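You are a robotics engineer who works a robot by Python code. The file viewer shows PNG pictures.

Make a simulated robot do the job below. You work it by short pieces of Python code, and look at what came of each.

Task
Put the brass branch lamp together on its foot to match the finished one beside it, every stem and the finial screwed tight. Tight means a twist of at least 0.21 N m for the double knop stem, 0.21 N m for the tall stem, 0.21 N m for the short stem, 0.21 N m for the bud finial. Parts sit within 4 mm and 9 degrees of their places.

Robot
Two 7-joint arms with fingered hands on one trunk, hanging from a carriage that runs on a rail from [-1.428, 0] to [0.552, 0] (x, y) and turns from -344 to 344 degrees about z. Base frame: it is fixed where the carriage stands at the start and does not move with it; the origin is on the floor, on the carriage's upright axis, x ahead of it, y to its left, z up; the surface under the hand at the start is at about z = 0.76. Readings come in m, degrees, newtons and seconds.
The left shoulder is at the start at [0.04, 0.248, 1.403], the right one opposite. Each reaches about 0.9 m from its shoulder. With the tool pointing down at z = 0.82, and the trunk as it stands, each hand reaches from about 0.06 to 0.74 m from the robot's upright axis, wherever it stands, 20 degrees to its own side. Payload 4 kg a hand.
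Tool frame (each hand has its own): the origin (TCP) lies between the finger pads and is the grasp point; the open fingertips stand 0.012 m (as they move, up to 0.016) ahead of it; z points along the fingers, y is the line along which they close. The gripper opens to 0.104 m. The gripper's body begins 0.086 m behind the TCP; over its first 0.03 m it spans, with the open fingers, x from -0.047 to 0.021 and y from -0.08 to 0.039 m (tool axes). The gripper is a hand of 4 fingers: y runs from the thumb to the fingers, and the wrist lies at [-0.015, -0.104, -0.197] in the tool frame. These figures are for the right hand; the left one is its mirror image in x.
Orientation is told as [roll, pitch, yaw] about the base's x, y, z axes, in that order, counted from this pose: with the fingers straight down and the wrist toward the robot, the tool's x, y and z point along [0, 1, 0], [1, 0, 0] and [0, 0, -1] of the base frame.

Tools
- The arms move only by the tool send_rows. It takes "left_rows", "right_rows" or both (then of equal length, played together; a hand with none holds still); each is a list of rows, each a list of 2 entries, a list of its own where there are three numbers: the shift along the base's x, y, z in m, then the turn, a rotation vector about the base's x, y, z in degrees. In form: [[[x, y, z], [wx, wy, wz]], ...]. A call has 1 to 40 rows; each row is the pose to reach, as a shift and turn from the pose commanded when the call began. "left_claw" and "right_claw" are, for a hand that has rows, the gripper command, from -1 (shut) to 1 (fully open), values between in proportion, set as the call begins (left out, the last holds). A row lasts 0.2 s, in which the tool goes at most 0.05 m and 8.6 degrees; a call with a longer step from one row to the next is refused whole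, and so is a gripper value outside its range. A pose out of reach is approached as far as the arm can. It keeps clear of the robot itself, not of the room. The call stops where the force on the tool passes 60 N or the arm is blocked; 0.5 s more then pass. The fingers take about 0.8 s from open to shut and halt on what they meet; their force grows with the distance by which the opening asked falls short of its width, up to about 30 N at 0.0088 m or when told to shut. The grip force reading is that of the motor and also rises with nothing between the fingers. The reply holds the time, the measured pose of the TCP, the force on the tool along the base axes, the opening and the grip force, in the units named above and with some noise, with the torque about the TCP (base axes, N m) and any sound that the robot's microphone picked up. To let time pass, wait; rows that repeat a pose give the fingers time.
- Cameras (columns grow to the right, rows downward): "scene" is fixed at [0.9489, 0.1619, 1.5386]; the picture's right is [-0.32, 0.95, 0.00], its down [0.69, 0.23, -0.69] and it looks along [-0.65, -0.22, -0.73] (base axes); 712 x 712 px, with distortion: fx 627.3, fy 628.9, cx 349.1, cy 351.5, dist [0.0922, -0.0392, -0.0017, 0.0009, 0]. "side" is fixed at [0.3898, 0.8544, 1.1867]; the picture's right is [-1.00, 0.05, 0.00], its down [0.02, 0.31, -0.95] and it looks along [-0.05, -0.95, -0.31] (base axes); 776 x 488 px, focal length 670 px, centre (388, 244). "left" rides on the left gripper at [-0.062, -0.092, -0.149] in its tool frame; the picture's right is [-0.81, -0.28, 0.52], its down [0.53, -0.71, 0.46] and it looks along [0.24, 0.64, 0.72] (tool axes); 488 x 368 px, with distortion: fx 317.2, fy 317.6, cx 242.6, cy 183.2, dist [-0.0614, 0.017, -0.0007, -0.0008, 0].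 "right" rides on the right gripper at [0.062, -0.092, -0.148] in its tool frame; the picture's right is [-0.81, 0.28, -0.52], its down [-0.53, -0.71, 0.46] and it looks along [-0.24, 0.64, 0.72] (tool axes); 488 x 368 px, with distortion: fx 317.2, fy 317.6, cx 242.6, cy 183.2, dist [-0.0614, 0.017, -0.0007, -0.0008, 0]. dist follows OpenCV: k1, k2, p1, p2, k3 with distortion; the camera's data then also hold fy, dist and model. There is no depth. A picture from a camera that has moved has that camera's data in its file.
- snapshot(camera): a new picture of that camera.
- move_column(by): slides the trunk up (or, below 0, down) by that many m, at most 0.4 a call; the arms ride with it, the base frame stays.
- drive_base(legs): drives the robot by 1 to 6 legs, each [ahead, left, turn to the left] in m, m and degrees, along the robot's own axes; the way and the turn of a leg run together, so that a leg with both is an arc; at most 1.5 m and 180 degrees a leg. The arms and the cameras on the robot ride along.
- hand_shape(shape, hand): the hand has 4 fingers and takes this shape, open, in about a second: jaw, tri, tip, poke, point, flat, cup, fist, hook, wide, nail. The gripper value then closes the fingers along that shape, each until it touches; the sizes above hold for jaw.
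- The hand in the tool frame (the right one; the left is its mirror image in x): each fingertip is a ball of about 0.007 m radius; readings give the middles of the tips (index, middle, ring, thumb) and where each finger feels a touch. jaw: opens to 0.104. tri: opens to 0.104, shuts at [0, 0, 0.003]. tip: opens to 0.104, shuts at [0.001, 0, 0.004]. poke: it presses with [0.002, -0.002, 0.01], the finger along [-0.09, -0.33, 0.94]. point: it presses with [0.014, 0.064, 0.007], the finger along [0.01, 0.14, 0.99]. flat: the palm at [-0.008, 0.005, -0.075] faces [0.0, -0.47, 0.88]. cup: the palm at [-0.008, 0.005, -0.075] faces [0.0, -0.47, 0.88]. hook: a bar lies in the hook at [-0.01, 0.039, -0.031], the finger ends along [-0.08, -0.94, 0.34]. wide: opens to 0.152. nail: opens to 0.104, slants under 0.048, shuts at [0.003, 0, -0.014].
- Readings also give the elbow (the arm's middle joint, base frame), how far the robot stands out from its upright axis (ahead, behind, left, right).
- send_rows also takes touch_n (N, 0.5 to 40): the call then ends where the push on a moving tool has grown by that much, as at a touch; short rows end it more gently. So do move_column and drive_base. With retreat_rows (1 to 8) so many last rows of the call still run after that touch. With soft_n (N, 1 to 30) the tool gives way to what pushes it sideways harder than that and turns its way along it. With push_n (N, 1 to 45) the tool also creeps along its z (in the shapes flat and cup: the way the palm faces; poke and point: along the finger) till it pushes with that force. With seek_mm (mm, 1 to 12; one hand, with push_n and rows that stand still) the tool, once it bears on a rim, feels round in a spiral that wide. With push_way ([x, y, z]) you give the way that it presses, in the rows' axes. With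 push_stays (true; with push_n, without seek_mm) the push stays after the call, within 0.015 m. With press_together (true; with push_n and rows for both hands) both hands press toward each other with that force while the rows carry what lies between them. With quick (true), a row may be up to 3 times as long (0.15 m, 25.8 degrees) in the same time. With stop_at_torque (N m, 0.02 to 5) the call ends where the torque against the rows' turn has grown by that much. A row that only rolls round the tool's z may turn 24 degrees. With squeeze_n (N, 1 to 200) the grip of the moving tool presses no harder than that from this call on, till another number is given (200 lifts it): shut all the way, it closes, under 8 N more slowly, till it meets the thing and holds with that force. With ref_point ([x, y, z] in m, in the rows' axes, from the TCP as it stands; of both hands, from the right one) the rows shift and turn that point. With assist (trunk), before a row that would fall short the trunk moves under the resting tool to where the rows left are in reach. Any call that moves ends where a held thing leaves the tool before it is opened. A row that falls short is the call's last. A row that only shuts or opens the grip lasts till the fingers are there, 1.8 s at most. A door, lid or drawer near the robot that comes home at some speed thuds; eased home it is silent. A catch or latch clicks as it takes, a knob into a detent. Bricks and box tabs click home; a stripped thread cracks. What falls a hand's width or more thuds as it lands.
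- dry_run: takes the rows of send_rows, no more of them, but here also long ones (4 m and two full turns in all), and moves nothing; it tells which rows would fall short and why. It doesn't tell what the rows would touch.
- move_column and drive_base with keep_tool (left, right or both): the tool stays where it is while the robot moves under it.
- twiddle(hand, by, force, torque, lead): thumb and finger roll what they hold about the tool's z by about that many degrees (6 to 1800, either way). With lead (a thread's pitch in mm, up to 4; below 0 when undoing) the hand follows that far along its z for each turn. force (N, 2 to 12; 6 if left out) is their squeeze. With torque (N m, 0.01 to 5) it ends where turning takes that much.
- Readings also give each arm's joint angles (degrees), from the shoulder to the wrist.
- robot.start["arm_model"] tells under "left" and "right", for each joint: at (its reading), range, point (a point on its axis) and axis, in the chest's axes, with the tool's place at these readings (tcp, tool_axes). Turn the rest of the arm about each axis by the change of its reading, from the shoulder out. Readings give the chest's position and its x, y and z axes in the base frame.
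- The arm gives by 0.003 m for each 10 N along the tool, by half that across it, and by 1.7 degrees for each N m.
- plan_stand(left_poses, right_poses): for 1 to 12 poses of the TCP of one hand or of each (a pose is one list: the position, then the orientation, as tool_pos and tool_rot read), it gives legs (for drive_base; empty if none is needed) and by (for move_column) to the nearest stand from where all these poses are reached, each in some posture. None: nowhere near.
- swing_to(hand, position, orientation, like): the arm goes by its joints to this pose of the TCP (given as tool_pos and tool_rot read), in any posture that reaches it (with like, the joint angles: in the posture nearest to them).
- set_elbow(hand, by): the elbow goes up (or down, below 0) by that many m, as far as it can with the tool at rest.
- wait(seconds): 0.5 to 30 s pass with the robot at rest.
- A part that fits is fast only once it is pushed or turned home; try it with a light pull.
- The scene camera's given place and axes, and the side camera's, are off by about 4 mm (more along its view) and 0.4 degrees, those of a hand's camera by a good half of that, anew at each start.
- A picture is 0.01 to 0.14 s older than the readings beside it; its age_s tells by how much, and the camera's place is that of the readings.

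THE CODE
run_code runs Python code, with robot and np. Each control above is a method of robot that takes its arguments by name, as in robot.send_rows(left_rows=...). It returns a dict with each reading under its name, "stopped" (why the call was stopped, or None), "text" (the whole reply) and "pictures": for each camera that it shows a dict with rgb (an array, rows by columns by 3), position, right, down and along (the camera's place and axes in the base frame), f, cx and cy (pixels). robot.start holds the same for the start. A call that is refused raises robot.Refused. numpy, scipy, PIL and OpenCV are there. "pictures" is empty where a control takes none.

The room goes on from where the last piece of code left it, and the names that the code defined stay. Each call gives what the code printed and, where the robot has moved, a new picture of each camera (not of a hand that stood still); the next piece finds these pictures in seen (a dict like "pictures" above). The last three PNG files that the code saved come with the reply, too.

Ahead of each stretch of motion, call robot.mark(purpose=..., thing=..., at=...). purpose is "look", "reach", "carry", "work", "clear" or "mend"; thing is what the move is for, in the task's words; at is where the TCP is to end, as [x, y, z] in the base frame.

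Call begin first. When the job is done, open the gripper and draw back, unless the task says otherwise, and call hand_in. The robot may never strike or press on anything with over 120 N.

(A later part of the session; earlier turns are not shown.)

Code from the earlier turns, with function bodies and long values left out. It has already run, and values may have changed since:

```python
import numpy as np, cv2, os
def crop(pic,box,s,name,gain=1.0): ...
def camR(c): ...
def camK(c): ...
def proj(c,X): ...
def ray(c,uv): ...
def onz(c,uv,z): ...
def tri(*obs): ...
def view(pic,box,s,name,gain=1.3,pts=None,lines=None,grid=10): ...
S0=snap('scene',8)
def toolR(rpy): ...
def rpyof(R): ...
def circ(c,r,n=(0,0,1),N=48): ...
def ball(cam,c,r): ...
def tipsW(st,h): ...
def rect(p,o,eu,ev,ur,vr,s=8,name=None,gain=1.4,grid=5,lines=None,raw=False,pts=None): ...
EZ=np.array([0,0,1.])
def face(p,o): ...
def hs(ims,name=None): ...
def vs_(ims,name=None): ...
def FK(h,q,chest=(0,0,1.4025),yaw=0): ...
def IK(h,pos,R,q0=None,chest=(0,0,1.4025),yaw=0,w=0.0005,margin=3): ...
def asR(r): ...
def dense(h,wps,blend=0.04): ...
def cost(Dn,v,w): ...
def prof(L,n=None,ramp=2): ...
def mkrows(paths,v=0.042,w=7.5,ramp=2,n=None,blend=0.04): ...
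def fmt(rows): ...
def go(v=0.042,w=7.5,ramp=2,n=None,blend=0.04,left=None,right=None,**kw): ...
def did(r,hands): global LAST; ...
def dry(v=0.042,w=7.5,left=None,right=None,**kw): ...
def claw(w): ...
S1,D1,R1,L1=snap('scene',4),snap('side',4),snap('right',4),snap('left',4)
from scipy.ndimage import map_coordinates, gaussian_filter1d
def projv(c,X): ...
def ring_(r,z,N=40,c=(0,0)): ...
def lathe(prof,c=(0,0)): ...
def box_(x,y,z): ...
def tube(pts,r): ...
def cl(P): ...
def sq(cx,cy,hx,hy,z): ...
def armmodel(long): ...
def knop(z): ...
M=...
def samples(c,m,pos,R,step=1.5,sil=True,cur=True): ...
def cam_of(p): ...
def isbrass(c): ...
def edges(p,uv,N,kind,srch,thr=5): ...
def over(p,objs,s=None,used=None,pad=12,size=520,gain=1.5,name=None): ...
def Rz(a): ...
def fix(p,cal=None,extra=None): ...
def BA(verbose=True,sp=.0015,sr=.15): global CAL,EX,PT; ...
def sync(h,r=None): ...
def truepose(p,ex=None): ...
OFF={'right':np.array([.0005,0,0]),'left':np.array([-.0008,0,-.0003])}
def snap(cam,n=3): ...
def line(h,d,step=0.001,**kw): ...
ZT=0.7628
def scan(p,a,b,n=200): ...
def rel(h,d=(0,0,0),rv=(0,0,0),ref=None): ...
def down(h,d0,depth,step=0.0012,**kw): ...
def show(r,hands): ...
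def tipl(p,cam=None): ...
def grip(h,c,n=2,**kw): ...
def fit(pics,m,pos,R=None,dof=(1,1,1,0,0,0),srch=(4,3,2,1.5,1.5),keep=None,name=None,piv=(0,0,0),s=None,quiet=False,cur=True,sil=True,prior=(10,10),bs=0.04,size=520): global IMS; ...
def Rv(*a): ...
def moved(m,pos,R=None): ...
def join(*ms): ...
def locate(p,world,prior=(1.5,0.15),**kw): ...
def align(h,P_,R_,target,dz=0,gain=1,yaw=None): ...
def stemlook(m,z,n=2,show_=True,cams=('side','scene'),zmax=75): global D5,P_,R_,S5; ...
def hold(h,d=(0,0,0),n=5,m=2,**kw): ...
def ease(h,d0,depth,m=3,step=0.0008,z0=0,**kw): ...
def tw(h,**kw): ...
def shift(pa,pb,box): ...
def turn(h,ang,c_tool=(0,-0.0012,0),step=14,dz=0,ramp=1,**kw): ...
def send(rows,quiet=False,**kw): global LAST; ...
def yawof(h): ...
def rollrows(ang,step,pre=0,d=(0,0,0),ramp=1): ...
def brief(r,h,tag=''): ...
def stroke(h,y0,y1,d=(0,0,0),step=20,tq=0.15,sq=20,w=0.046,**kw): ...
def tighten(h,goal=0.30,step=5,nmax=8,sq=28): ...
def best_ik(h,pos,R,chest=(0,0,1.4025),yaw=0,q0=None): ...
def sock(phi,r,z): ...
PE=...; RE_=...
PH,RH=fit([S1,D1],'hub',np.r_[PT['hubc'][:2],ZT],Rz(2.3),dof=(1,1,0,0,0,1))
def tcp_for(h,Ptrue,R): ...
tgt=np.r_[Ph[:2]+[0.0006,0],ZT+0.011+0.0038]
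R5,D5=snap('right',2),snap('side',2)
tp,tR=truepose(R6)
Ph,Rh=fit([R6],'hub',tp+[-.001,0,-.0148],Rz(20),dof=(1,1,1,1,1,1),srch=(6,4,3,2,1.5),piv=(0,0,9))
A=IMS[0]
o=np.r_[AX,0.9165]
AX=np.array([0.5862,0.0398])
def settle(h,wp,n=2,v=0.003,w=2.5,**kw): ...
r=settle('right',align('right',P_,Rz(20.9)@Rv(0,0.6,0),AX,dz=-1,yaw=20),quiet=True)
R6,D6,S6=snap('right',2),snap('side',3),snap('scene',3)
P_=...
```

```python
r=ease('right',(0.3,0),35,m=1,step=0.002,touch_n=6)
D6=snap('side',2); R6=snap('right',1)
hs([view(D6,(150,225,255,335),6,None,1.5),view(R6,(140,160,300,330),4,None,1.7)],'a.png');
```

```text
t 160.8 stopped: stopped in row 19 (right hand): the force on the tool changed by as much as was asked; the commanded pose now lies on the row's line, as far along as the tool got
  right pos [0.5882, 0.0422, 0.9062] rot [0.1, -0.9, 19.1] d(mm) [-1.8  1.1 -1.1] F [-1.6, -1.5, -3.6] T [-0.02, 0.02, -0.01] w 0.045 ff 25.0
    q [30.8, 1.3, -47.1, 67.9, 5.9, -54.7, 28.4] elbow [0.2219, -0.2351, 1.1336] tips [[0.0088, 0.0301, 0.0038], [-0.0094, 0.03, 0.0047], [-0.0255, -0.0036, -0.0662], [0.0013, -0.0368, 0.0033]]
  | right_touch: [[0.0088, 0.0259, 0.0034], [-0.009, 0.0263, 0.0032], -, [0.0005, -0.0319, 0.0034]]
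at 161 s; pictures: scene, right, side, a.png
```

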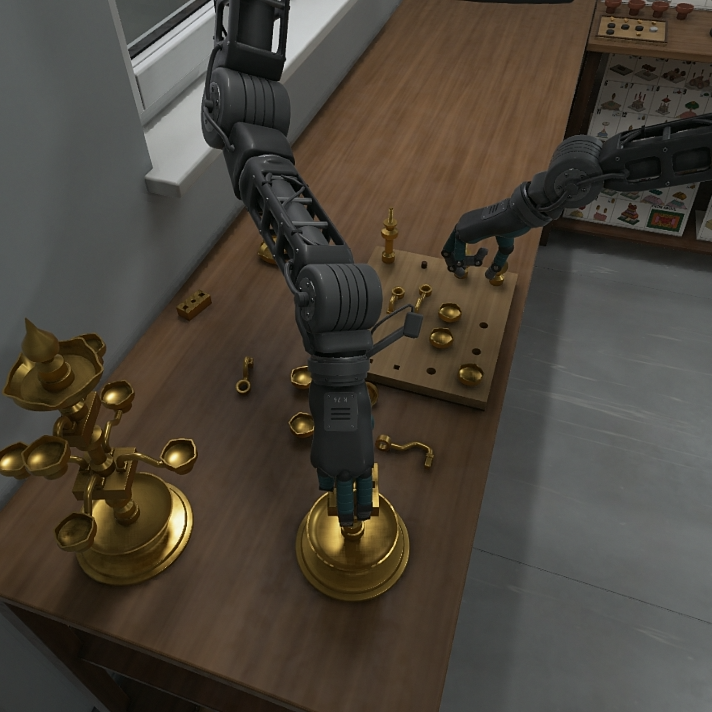

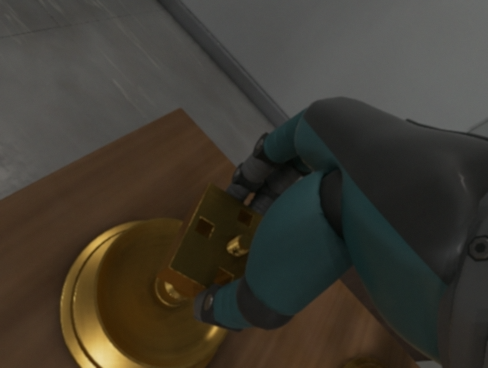

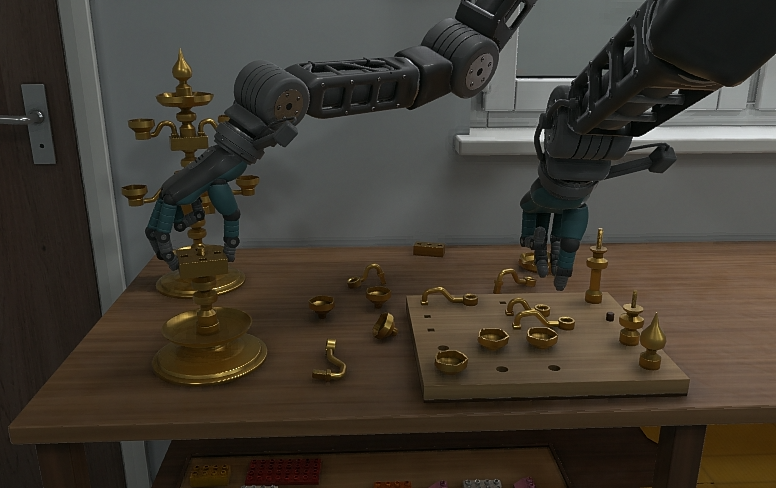

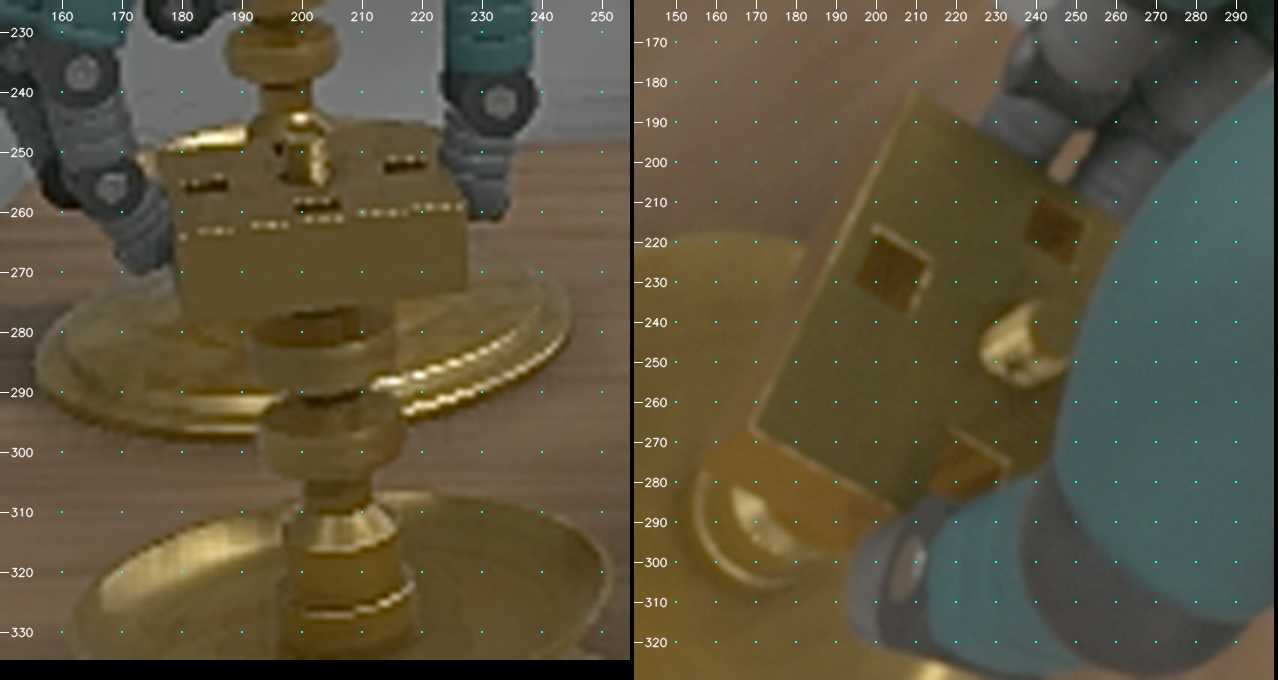

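```python
r=hold('right',(-0.3,-0.3,-2.2),n=0,m=1,quiet=True); brief(r,'right')
robot.mark(purpose='clear',thing='square hub',at=[0.586,0.04,0.95])
r=grip('right',claw(0.076),n=1,quiet=True)
robot.mark(purpose='reach',thing='flat-lying long arm',at=[0.426,0.054,0.776])
gE=PE+RE_@np.array([0.051,0,0.0053]); print(gE)
r=go(right=[([0.585,0.041,0.955],None,0.02),([0.47,0.05,0.94],[0,0,12],0.05),([gE[0]+.001,gE[1]-.001,0.83],[0,0,6])])
r=go(right=[([gE[0]+.001,gE[1]-.001,0.781],[0,0,6])],right_claw=claw(0.027),v=0.025)
R7,D7,S7=snap('right',3),snap('side',3),snap('scene',3)
PH,RH=fit([D7,S7],'hub',np.r_[AX,0.886],Rz(20),dof=(1,1,1,1,1,1),srch=(4,3,2,1.5),piv=(0,0,9)); A=hs(IMS)
Pe,Re=fit([R7],'long',PE,RE_,dof=(1,1,0,0,0,1),piv=(51,0,5),srch=(6,4,3,2,1.5),cur=False); B=IMS[0]
tp,tR=truepose(R7); print('tips in arm frame',(tp+R7['tips']@tR.T-Pe)@Re*1000)
vs_([A,hs([B,view(D7,(295,300,385,395),6,None,1.6,lines=tipl(R7,cam_of(D7)))])],'a.png');
```

```text
t 161.2 pos [0.5882, 0.0422, 0.906] yaw 19.1 F [-1.3, -1.1, -0.7] T [-0.03, 0.05, 0.01] w 0.045 ff 25.1  []
[0.4263 0.0538 0.771 ]
t 164.9 stopped: None
  right pos [0.426, 0.0559, 0.8282] rot [0.2, 0.0, 6.3] d(mm) [-1.3  3.1 -1.8] F [-0.2, 0.6, 0.0] T [0.03, 0.0, -0.02] w 0.0775 ff 0.0
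    q [8.5, 3.5, -53.5, 83.1, -20.5, -61.2, 55.0] elbow [0.1071, -0.241, 1.0822] tips [[0.0089, 0.0447, 0.0046], [-0.0079, 0.045, 0.0046], [-0.0251, -0.0067, -0.0561], [0.0004, -0.046, 0.0029]]
t 166.1 stopped: None
  right pos [0.4259, 0.0542, 0.7802] rot [0.3, 0.0, 6.3] d(mm) [-1.4  1.4 -0.8] F [-1.5, 0.0, -0.3] T [-0.02, -0.02, -0.03] w 0.0294 ff 6.2
    q [9.7, 1.6, -54.3, 72.3, -23.1, -53.5, 59.7] elbow [0.1095, -0.2317, 1.089] tips [[0.0078, 0.0179, 0.0029], [-0.0088, 0.0171, 0.003], [-0.0251, -0.0067, -0.0561], [0.0004, -0.0178, 0.0015]]
fit pos [0.5853 0.0396 0.8898] rpy [-0.8  0.6 18.9] n [232, 297] bias [0.17 0.14] med 0.22 sd [0.09 0.09 0.1  0.22 0.22 0.19]
fit pos [0.4336 0.1032 0.7683] rpy [ 98.2  -3.9 -92.2] n [227] bias [-0.22] med 0.41 sd [0.12 0.07 0.21]
tips in arm frame [[ 40.752    5.2236 -13.5376]
 [ 57.2377   3.6977 -14.9887]
 [ 81.1111  63.654   -2.3298]
 [ 53.4012  10.6147  20.2581]]
at 166 s; pictures: scene, right, side, a.png
```

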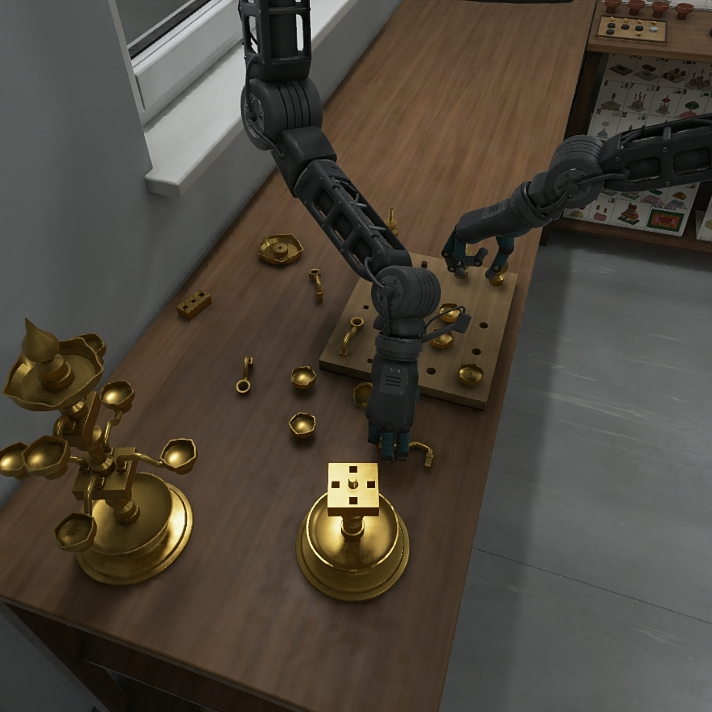

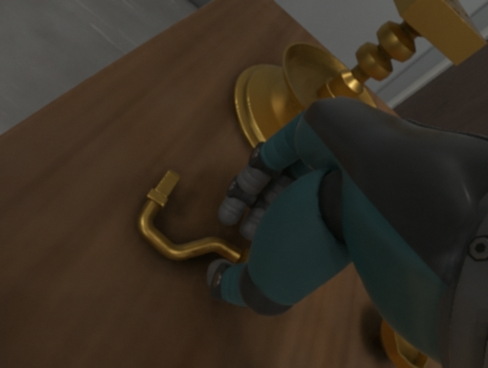

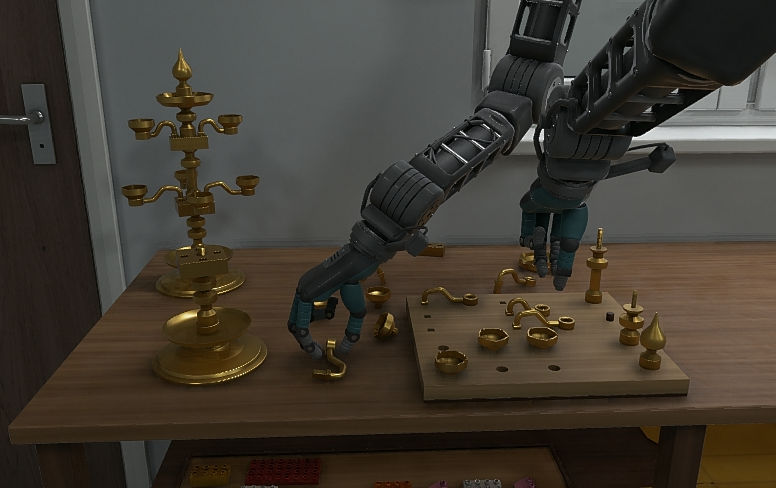

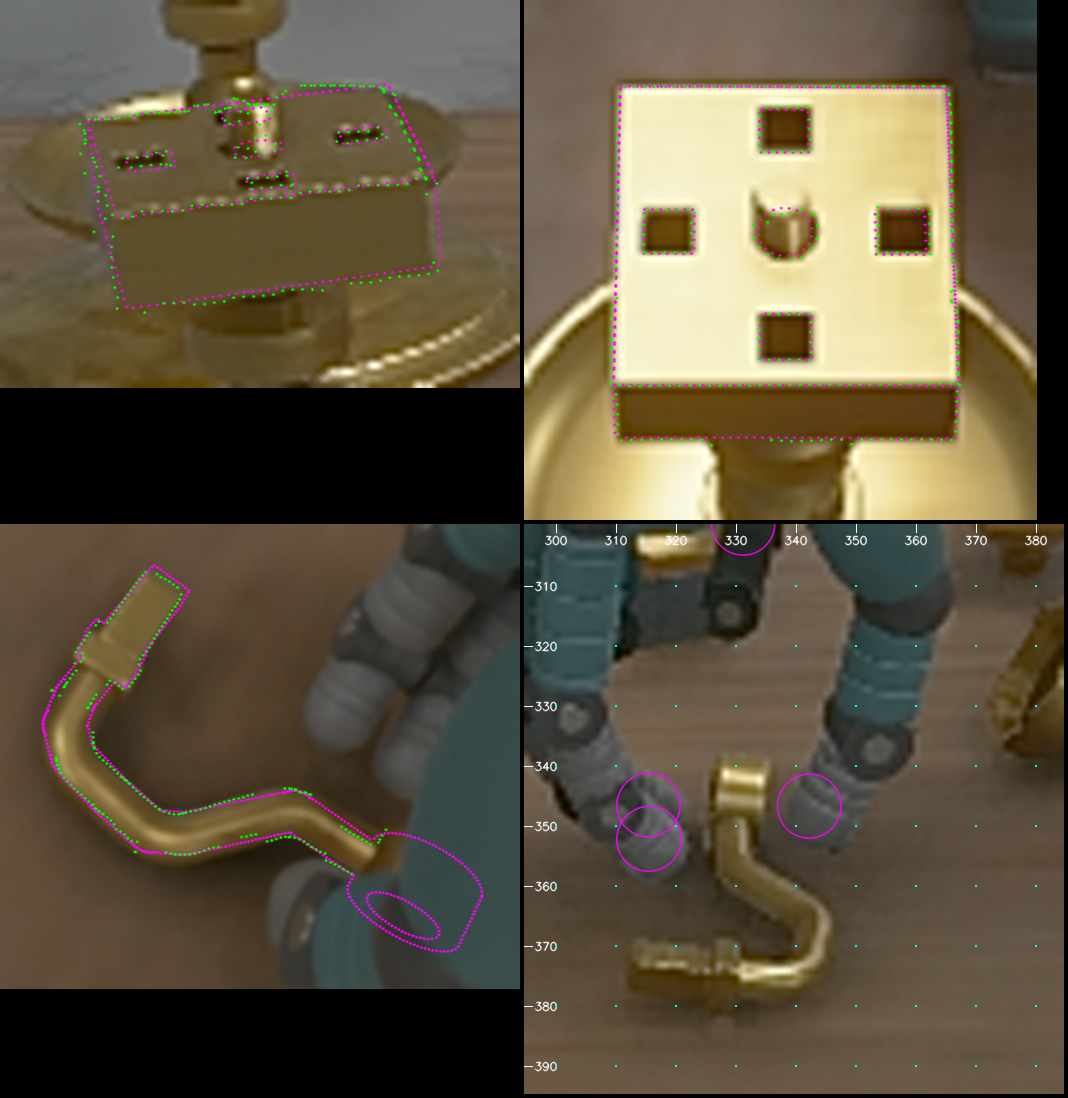

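```python
r=go(right=[rel('right',(-1.3,-1.0,-5.3),(0,-2,-2))],v=0.004,quiet=True); brief(r,'right')
r=grip('right',-1,n=3,squeeze_n=20)
robot.mark(purpose='carry',thing='long arm',at=[0.562,0.107,0.93])
r=go(right=[rel('right',(0,0,45))],v=0.02)
R7,D7,S7=snap('right',3),snap('side',3),snap('scene',3)
Pe,Re=fit([R7,D7],'long',PE+[0,0,.045],RE_,dof=(1,1,1,1,1,1),piv=(51,0,5),srch=(8,6,4,3,2,1.5),cur=False,name='a.png')
tp,tR=truepose(R7); print('tips in arm frame',(tp+R7['tips']@tR.T-Pe)@Re*1000); print('in tool',tR.T@(Pe-tp),tR.T@Re)
```

```text
t 167.2 pos [0.4241, 0.0533, 0.7759] yaw 4.2 F [0.7, -0.4, -0.3] T [0.01, 0.02, -0.02] w 0.027 ff 0.0  []
t 169.2 stopped: None
  right pos [0.4244, 0.056, 0.7793] rot [0.1, -2.4, 4.3] d(mm) [-1.6  4.2  3.6] F [-1.3, 0.4, 8.4] T [0.0, 0.01, 0.01] w 0.0016 ff 20.1
    q [8.5, 1.1, -54.4, 72.0, -28.1, -53.3, 64.0] elbow [0.1043, -0.2289, 1.0856] tips [[0.0073, 0.0026, 0.0021], [-0.0093, 0.0051, 0.0038], [-0.0258, -0.0075, -0.0618], [-0.0003, -0.0056, 0.0017]]
  | left_mean force: [0.08, 0.09, -0.11]
  | right_mean force: [-0.19, 0.14, 2.36]
  | right_touch: [[0.0054, 0.0016, 0.008], [-0.0073, 0.0021, 0.0098], -, [-0.0029, -0.005, 0.0079]]
t 170.3 stopped: stopped in row 4 (right hand): the held thing left the tool; the commanded pose is now the measured one
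  right pos [0.4246, 0.0527, 0.789] rot [-0.2, -2.1, 4.2] d(mm) [-1.4  0.9 -0.7] F [-0.3, 0.1, -0.4] T [-0.02, 0.05, -0.01] w 0.0 ff 20.3
    q [7.9, 1.7, -53.8, 74.7, -27.4, -55.0, 62.2] elbow [0.105, -0.2337, 1.0868] tips [[0.0087, 0.0013, 0.0024], [-0.0108, -0.0051, -0.001], [-0.0244, -0.0055, -0.0648], [-0.0002, 0.0059, -0.0029]]
fit pos [0.4334 0.1072 0.8101] rpy [ 91.6  -2.1 -87.3] n [45, 65] bias [ 0.08 -0.05] med 0.26 sd [0.27 0.22 0.42 0.57 1.05 0.39]
tips in arm frame [[ 45.4211 -24.1999   9.0837]
 [ 65.1837 -21.5367  15.0097]
 [ 81.0079  41.747   15.5859]
 [ 54.3813 -19.17     4.3009]]
in tool [ 0.0547  0.0118 -0.0201] [[-0.9991  0.0347  0.0256]
 [-0.0253  0.0091 -0.9996]
 [-0.0349 -0.9994 -0.0082]]
at 170 s; pictures: scene, right, side, a.png
```

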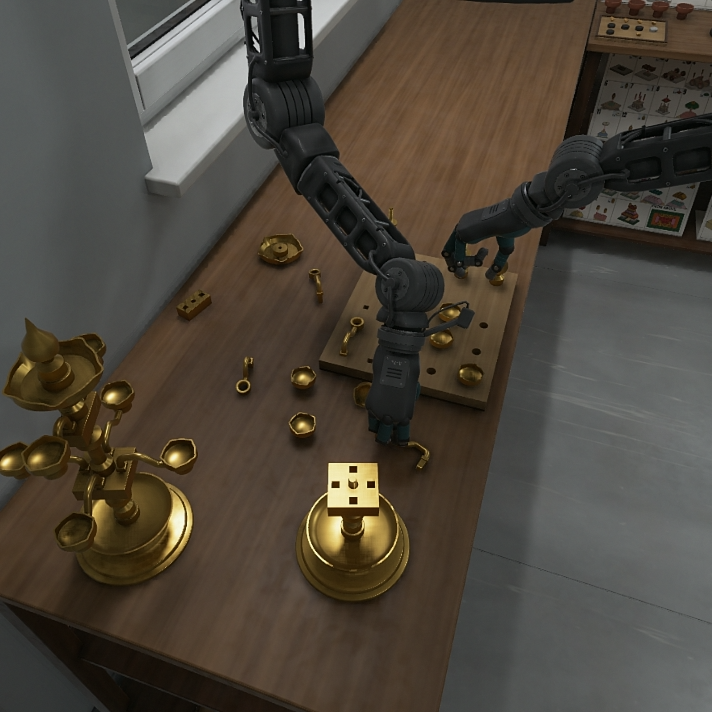

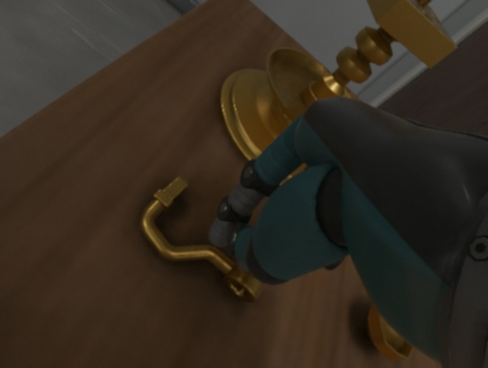

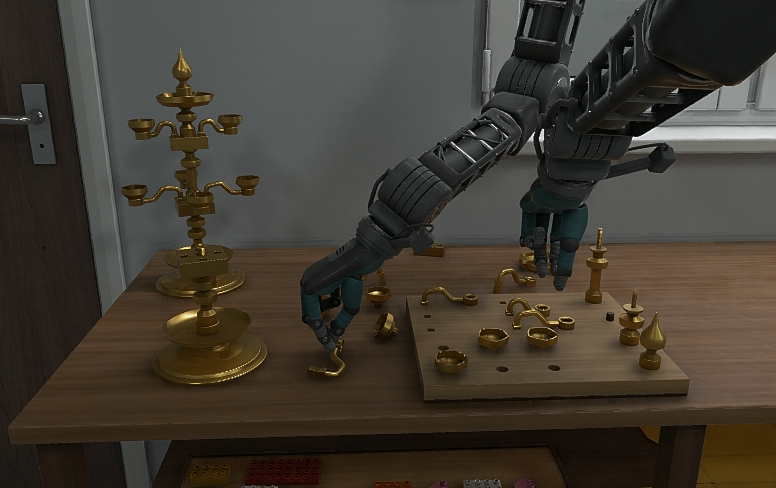

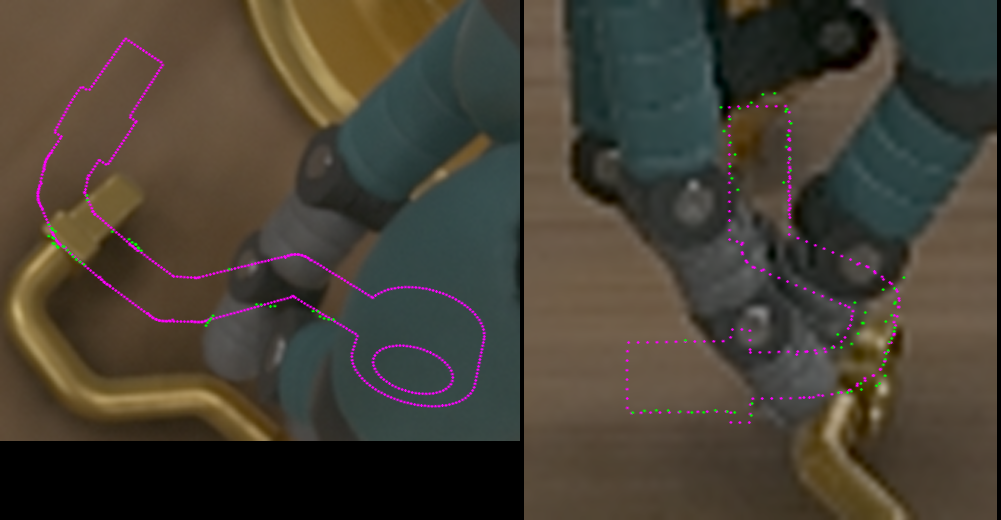

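```python
def armmodel(long):
    L=70 if long else 48
    cp=[(0,3),(0,12),(1.5,17),(6,20.7),(15,22.5),(24,23.5),(29,20.5),(43,5.5),(58,5.3)] if long else [(0,3),(0,12),(1.5,17),(5.5,21),(12,23.3),(19,20.5),(29.5,5.8),(36,5.3)]
    return dict(prims=tube([(u,0,v) for u,v in cp],3.5)+lathe([(11.2,0),(11.2,10)],c=(L,0))+[box_((-5.1,5.1),(-5.1,5.1),(0,3)),box_((-3.7,3.7),(-3.7,3.7),(-15,0))],curves=[cl(ring_(7.2,10,c=(L,0)))])
M['long']=armmodel(True);M['sarm']=armmodel(False)
robot.mark(purpose='mend',thing='flat-lying long arm',at=[0.42,0.035,0.81])
r=go(right=[rel('right',(0,0,12)),rel('right',(-6,-14,22),(0,2,-16))],v=0.012,right_claw=claw(0.03))
R7,D7,S7=snap('right',3),snap('side',3),snap('scene',3)
R0_=Rz(-16)@RE_; P0_=np.array([0.436,0.102,0.768])
Pe,Re=fit([R7,D7,S7],'long',P0_,R0_,dof=(1,1,1,1,1,1),piv=(35,0,5),srch=(8,6,4,3,2,1.5),cur=False,name='a.png'); print(Re)
```

```text
t 171.9 stopped: None
  right pos [0.418, 0.0405, 0.8112] rot [-0.3, -0.2, -11.7] d(mm) [-2.   2.7 -0.5] F [-0.7, -0.3, 0.2] T [0.03, -0.04, 0.0] w 0.0302 ff 0.1
    q [5.7, -1.2, -51.1, 78.2, -31.7, -67.9, 71.5] elbow [0.0932, -0.2154, 1.0809] tips [[0.0085, 0.0227, 0.0037], [-0.0087, 0.021, 0.0036], [-0.0253, -0.0065, -0.0547], [0.0004, -0.0234, 0.0029]]
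fit pos [0.4367 0.0974 0.7721] rpy [ 105.4   -0.7 -103.2] n [204, 119, 122] bias [-0.96 -0.36 -0.57] med 0.37 sd [0.08 0.07 0.18 0.44 0.66 0.2 ]
[[-0.2277 -0.2556 -0.9396]
 [-0.9736  0.0724  0.2163]
 [ 0.0127  0.9641 -0.2654]]
at 172 s; pictures: scene, right, side, a.png
```

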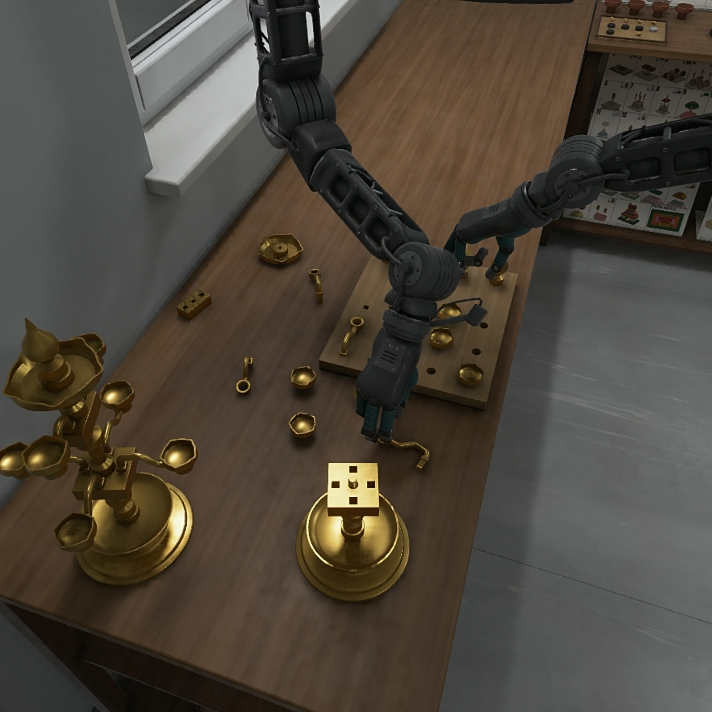

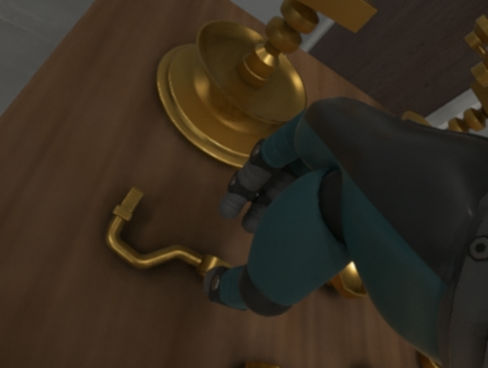

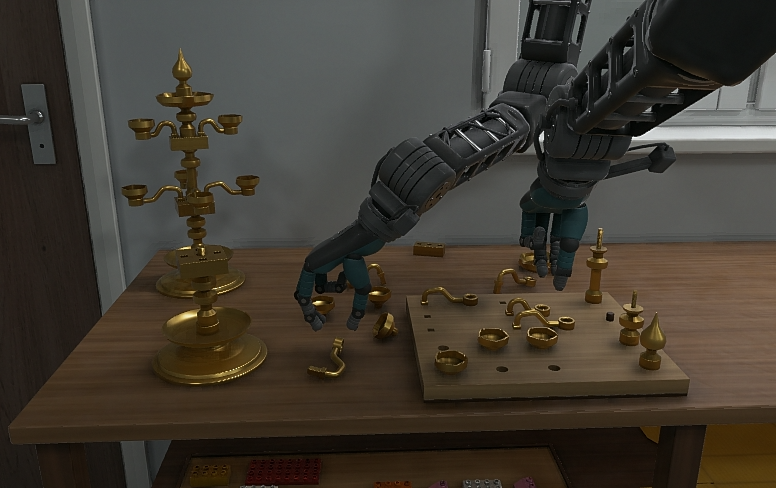

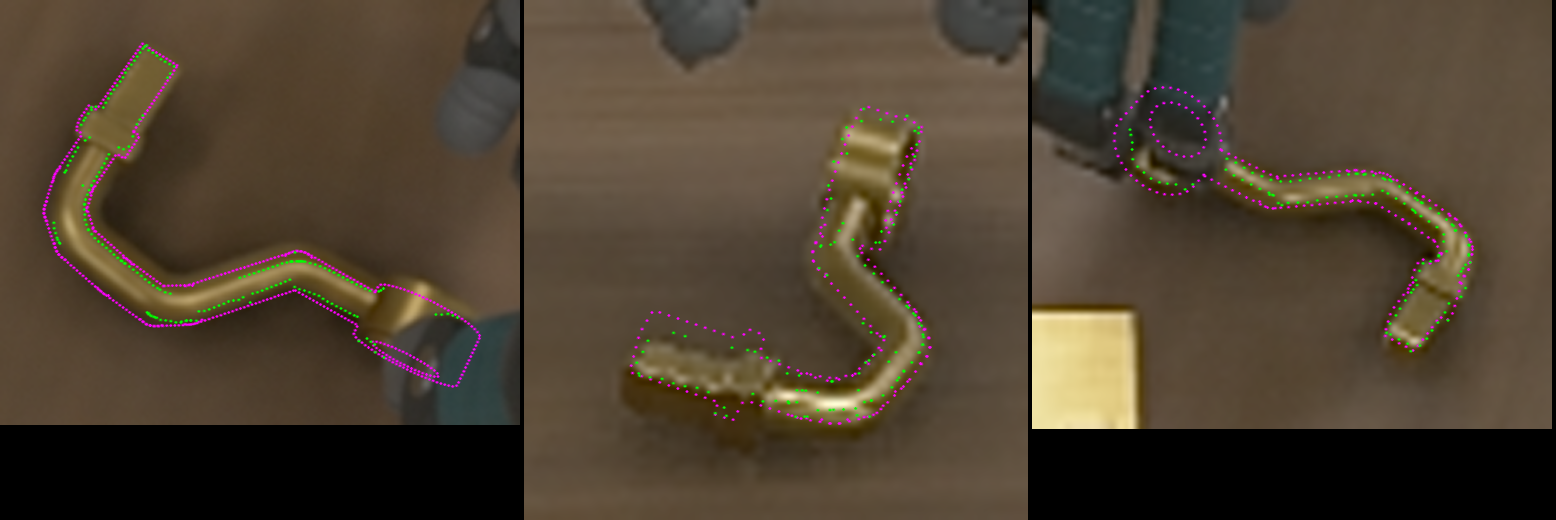

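```python
def brassness(c): return (c[...,1]-c[...,2])/(c[...,:3].sum(-1)+25)
def bview(p,box,s): 
    b=np.clip(brassness(p['rgb'])/0.25,0,1)*255; return view(dict(rgb=np.dstack([b]*3)),box,s,None,1.0,grid=0)
hs([bview(R7,(95,175,245,295),4),bview(D7,(295,325,360,390),8),bview(S7,(370,425,440,480),8)],'a.png')
for p,(x,y) in((R7,(150,230)),(D7,(360,360)),(S7,(400,425))): print(brassness(p['rgb'][y:y+5,x:x+5]).mean())
```

```text
0.10812852
0.07569727
0.08685732
at 172 s; pictures: a.png
```

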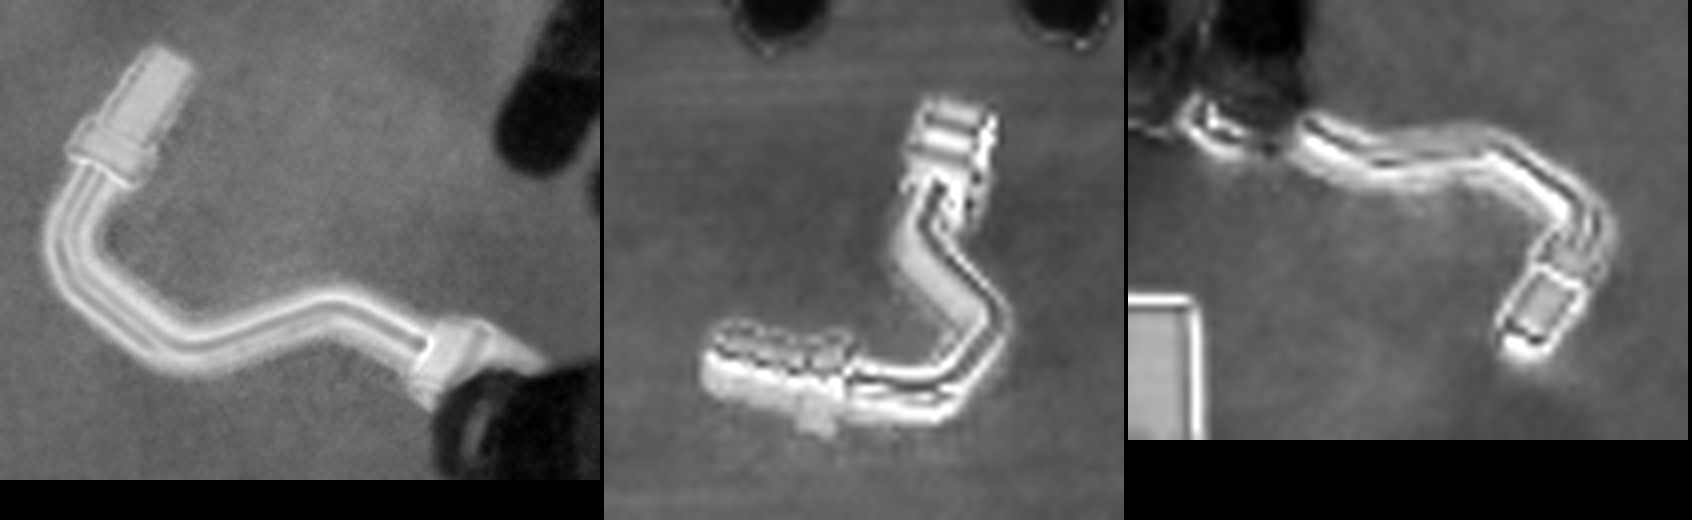

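```python
_edges=edges; EMODE=['rgb']
def bmask(p):
    if 'bm' not in p:
        lo,hi={'right':(.115,.185),'left':(.10,.17),'side':(.09,.17),'scene':(.095,.175)}[p['name']]
        b=np.clip((brassness(p['rgb'])-lo)/(hi-lo),0,1).astype(np.float32)
        p['bm']=cv2.morphologyEx(b,cv2.MORPH_CLOSE,cv2.getStructuringElement(cv2.MORPH_CROSS,(3,3)))
    return p['bm']
def edges(p,uv,N,kind,srch,thr=5):
    d,ok,b=_edges(p,uv,N,kind,srch,thr)
    if EMODE[0]=='rgb': return d,ok,b
    im=bmask(p); t=np.arange(-srch-2.5,srch+2.51,.25); T=np.c_[-N[:,1],N[:,0]]; pr=0; gr=0
    for o in(-.7,0,.7):
        q=uv[:,None]+N[:,None]*(t[None,:,None]+.5)+T[:,None]*o; pr=pr+map_coordinates(im,[q[...,1],q[...,0]],order=1,mode='nearest')/3
    g=-gaussian_filter1d(pr,3,axis=1,order=1)*4
    pk=(g>np.roll(g,1,1))&(g>=np.roll(g,-1,1))&(np.abs(t)<=srch)
    j=np.clip(np.argmax(g*pk*np.exp(-.5*(t/(srch*.8))**2),1),9,len(t)-10); i=np.arange(len(j))
    a,b2,c_=g[i,j-1],g[i,j],g[i,j+1]; d2=t[j]+.25*np.clip(.5*(a-c_)/(a-2*b2+c_-1e-9),-1,1)
    ok2=pk[i,j]&(b2>.13)&(pr[i,j+9]<.35)&(pr[i,j-7]>.5)&(uv[:,0]>2)&(uv[:,1]>2)&(uv[:,0]<im.shape[1]-3)&(uv[:,1]<im.shape[0]-3)
    if p.get('occ') is not None: ok2&=map_coordinates(p['occ'],[uv[:,1],uv[:,0]],order=0,mode='nearest')==0
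    k=kind>0
    return np.where(k,d2,d),np.where(k,ok2,ok),np.where(k,b2*60,b)
def cfit(*a,**kw):
    EMODE[0]='c'
    try: return fit(*a,**{'bs':0.3,**kw})
    finally: EMODE[0]='rgb'
PE,RE_=cfit([S0,D1],'long',PE,RE_,dof=(1,1,1,1,1,1),piv=(35,0,8),cur=False); A=hs(IMS)
P0_=np.r_[0.436,0.098,PE[2]]
Pe,Re=cfit([D7,S7],'long',P0_,Rz(-13)@RE_,dof=(1,1,0,0,0,1),piv=(35,0,5),srch=(6,4,3,2,1.5),cur=False); B=IMS
Pr,Rr=cfit([R7],'long',Pe,Re,dof=(1,1,0,0,0,1),piv=(35,0,5),srch=(8,6,4,3,2,1.5),cur=False); vs_([A,hs(B+IMS)],'a.png')
print(Re,Pe+Re@[.07,0,.005],Pr+Rr@[.07,0,.005])
```

```text
fit pos [0.4315 0.1055 0.7693] rpy [100.8  -2.3 -90.2] n [126, 119] bias [0.36 0.8 ] med 0.26 sd [0.13 0.22 0.23 0.41 0.73 0.29]
fit pos [0.4375 0.0977 0.7693] rpy [ 100.8   -2.3 -103.3] n [122, 102] bias [0.42 0.72] med 0.3 sd [0.13 0.18 0.3 ]
fit pos [0.4384 0.0958 0.7693] rpy [ 100.8   -2.3 -103.1] n [242] bias [0.51] med 0.3 sd [0.06 0.07 0.15]
[[-0.2293 -0.1733 -0.9578]
 [-0.9725  0.0814  0.2181]
 [ 0.0402  0.9815 -0.1872]] [0.4166 0.0307 0.7712] [0.4178 0.0287 0.7712]
at 172 s; pictures: a.png
```

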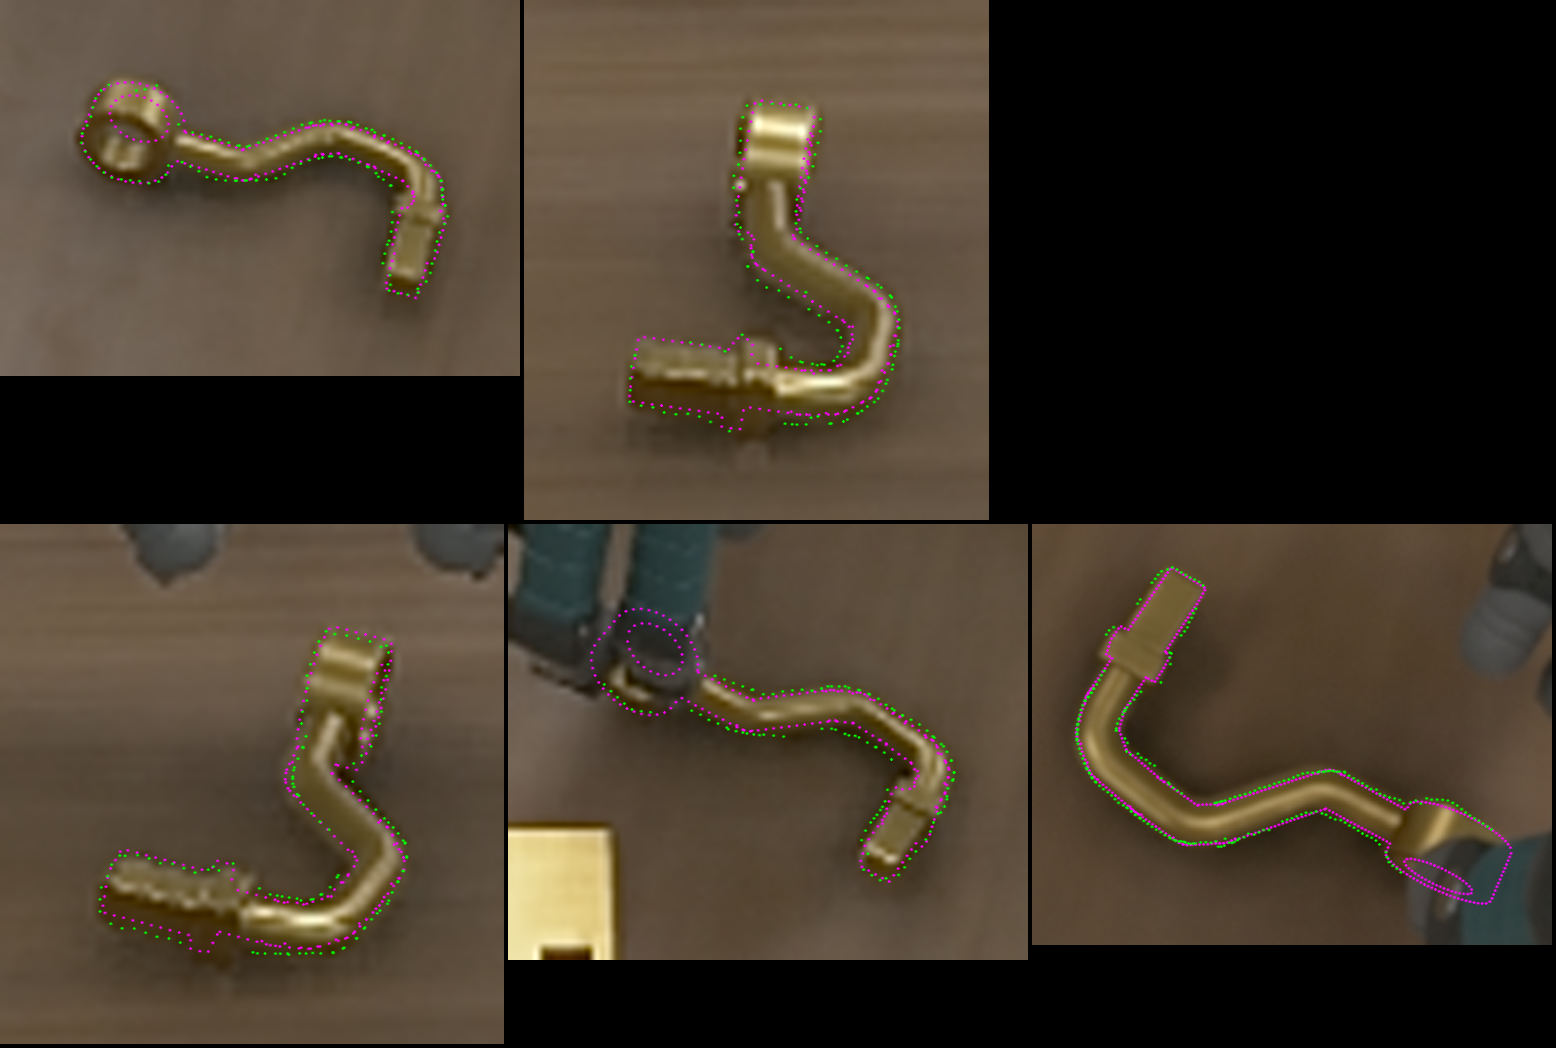

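```python
robot.mark(purpose='reach',thing='flat-lying long arm, by its ring',at=[0.419,0.029,0.777])
r=go(right=[([0.4186,0.0287,0.795],[0,-5,-13.2],0.005),([0.4186,0.0287,0.7765],[0,-5,-13.2])],v=0.012,quiet=True); brief(r,'right')
R7,D7=snap('right',3),snap('side',3)
Re=Rz(-103.2)@Rv(0,-4.3,0)@Rv(100,0,0); Pe=np.array([0.4375,0.0977,0.7690])
Pr,Rr=cfit([R7],'long',Pe,Re,dof=(1,1,0,0,0,1),piv=(35,0,5),srch=(6,4,3,2,1.5),cur=False)
tp,tR=truepose(R7); print('tips in arm frame',(tp+R7['tips']@tR.T-Pr)@Rr*1000)
hs([IMS[0],view(D7,(300,315,375,385),8,None,1.6,lines=tipl(R7,cam_of(D7)))],'a.png');
```

```text
t 173.4 pos [0.4165, 0.0312, 0.7758] yaw -12.9 F [0.9, 0.1, -0.2] T [-0.02, 0.0, 0.0] w 0.0302 ff 0.0  []
fit pos [0.4381 0.0959 0.769 ] rpy [ 100.    -4.3 -103.4] n [294] bias [0.46] med 0.3 sd [0.05 0.06 0.12]
tips in arm frame [[ 61.3735  -2.1788 -19.8421]
 [ 78.5363  -3.2058 -18.0755]
 [ 99.4241  55.7639   4.6616]
 [ 69.5725   1.7812  26.0769]]
at 173 s; pictures: scene, right, side, a.png
```

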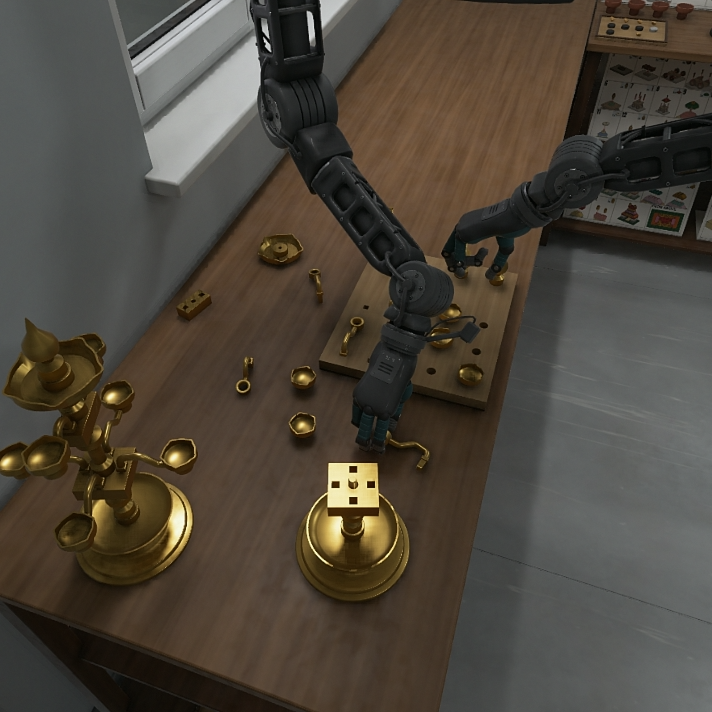

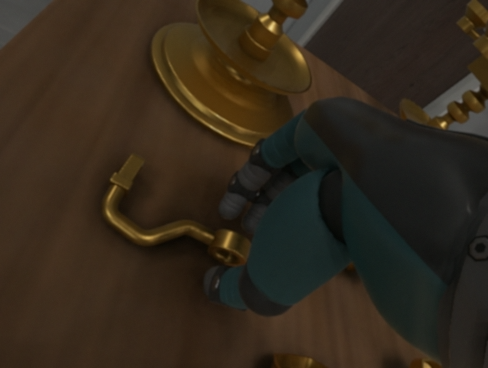

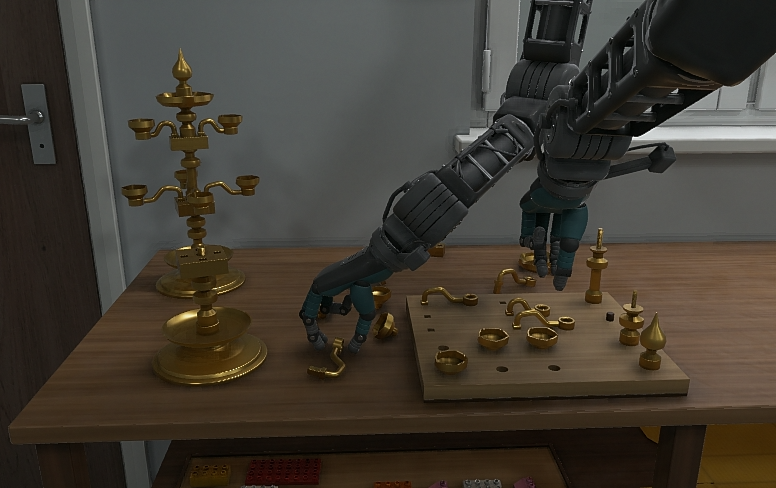

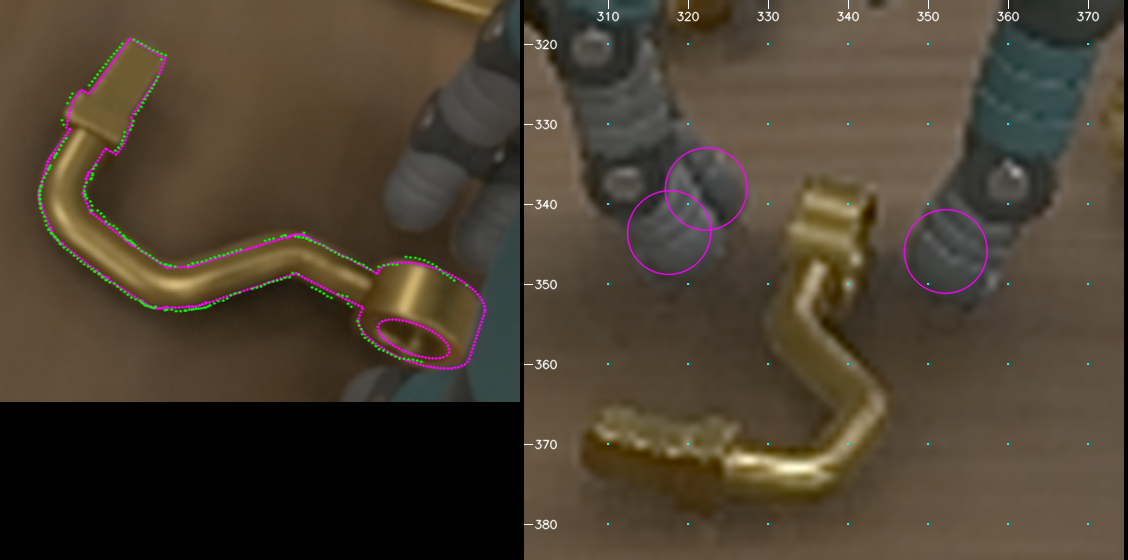

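```python
r=grip('right',-1,n=5,squeeze_n=9)
R7,D7=snap('right',2),snap('side',2)
hs([view(R7,(95,140,285,310),4,None,1.6),view(D7,(300,315,375,385),8,None,1.6)],'a.png');
```

```text
t 175.6 stopped: None
  right pos [0.4164, 0.0313, 0.7758] rot [-0.1, -5.3, -12.8] d(mm) [-2.2  2.6 -0.7] F [-0.3, 0.0, -0.4] T [-0.01, 0.03, -0.01] w 0.0039 ff 8.8
    q [5.3, -1.4, -52.8, 70.7, -39.9, -62.1, 81.3] elbow [0.088, -0.2142, 1.0795] tips [[0.0085, 0.0081, 0.0042], [-0.0094, 0.0067, 0.0039], [-0.0251, -0.0074, -0.0618], [-0.0004, -0.009, 0.0023]]
  | left_mean force: [-0.05, 0.29, 0.15]
  | right_mean force: [0.18, 0.21, 0.13]
  | right_touch: [[0.0093, 0.0025, 0.0022], [-0.0093, 0.0023, 0.0026], -, [-0.0024, -0.0086, 0.0006]]
at 176 s; pictures: scene, right, side, a.png
```

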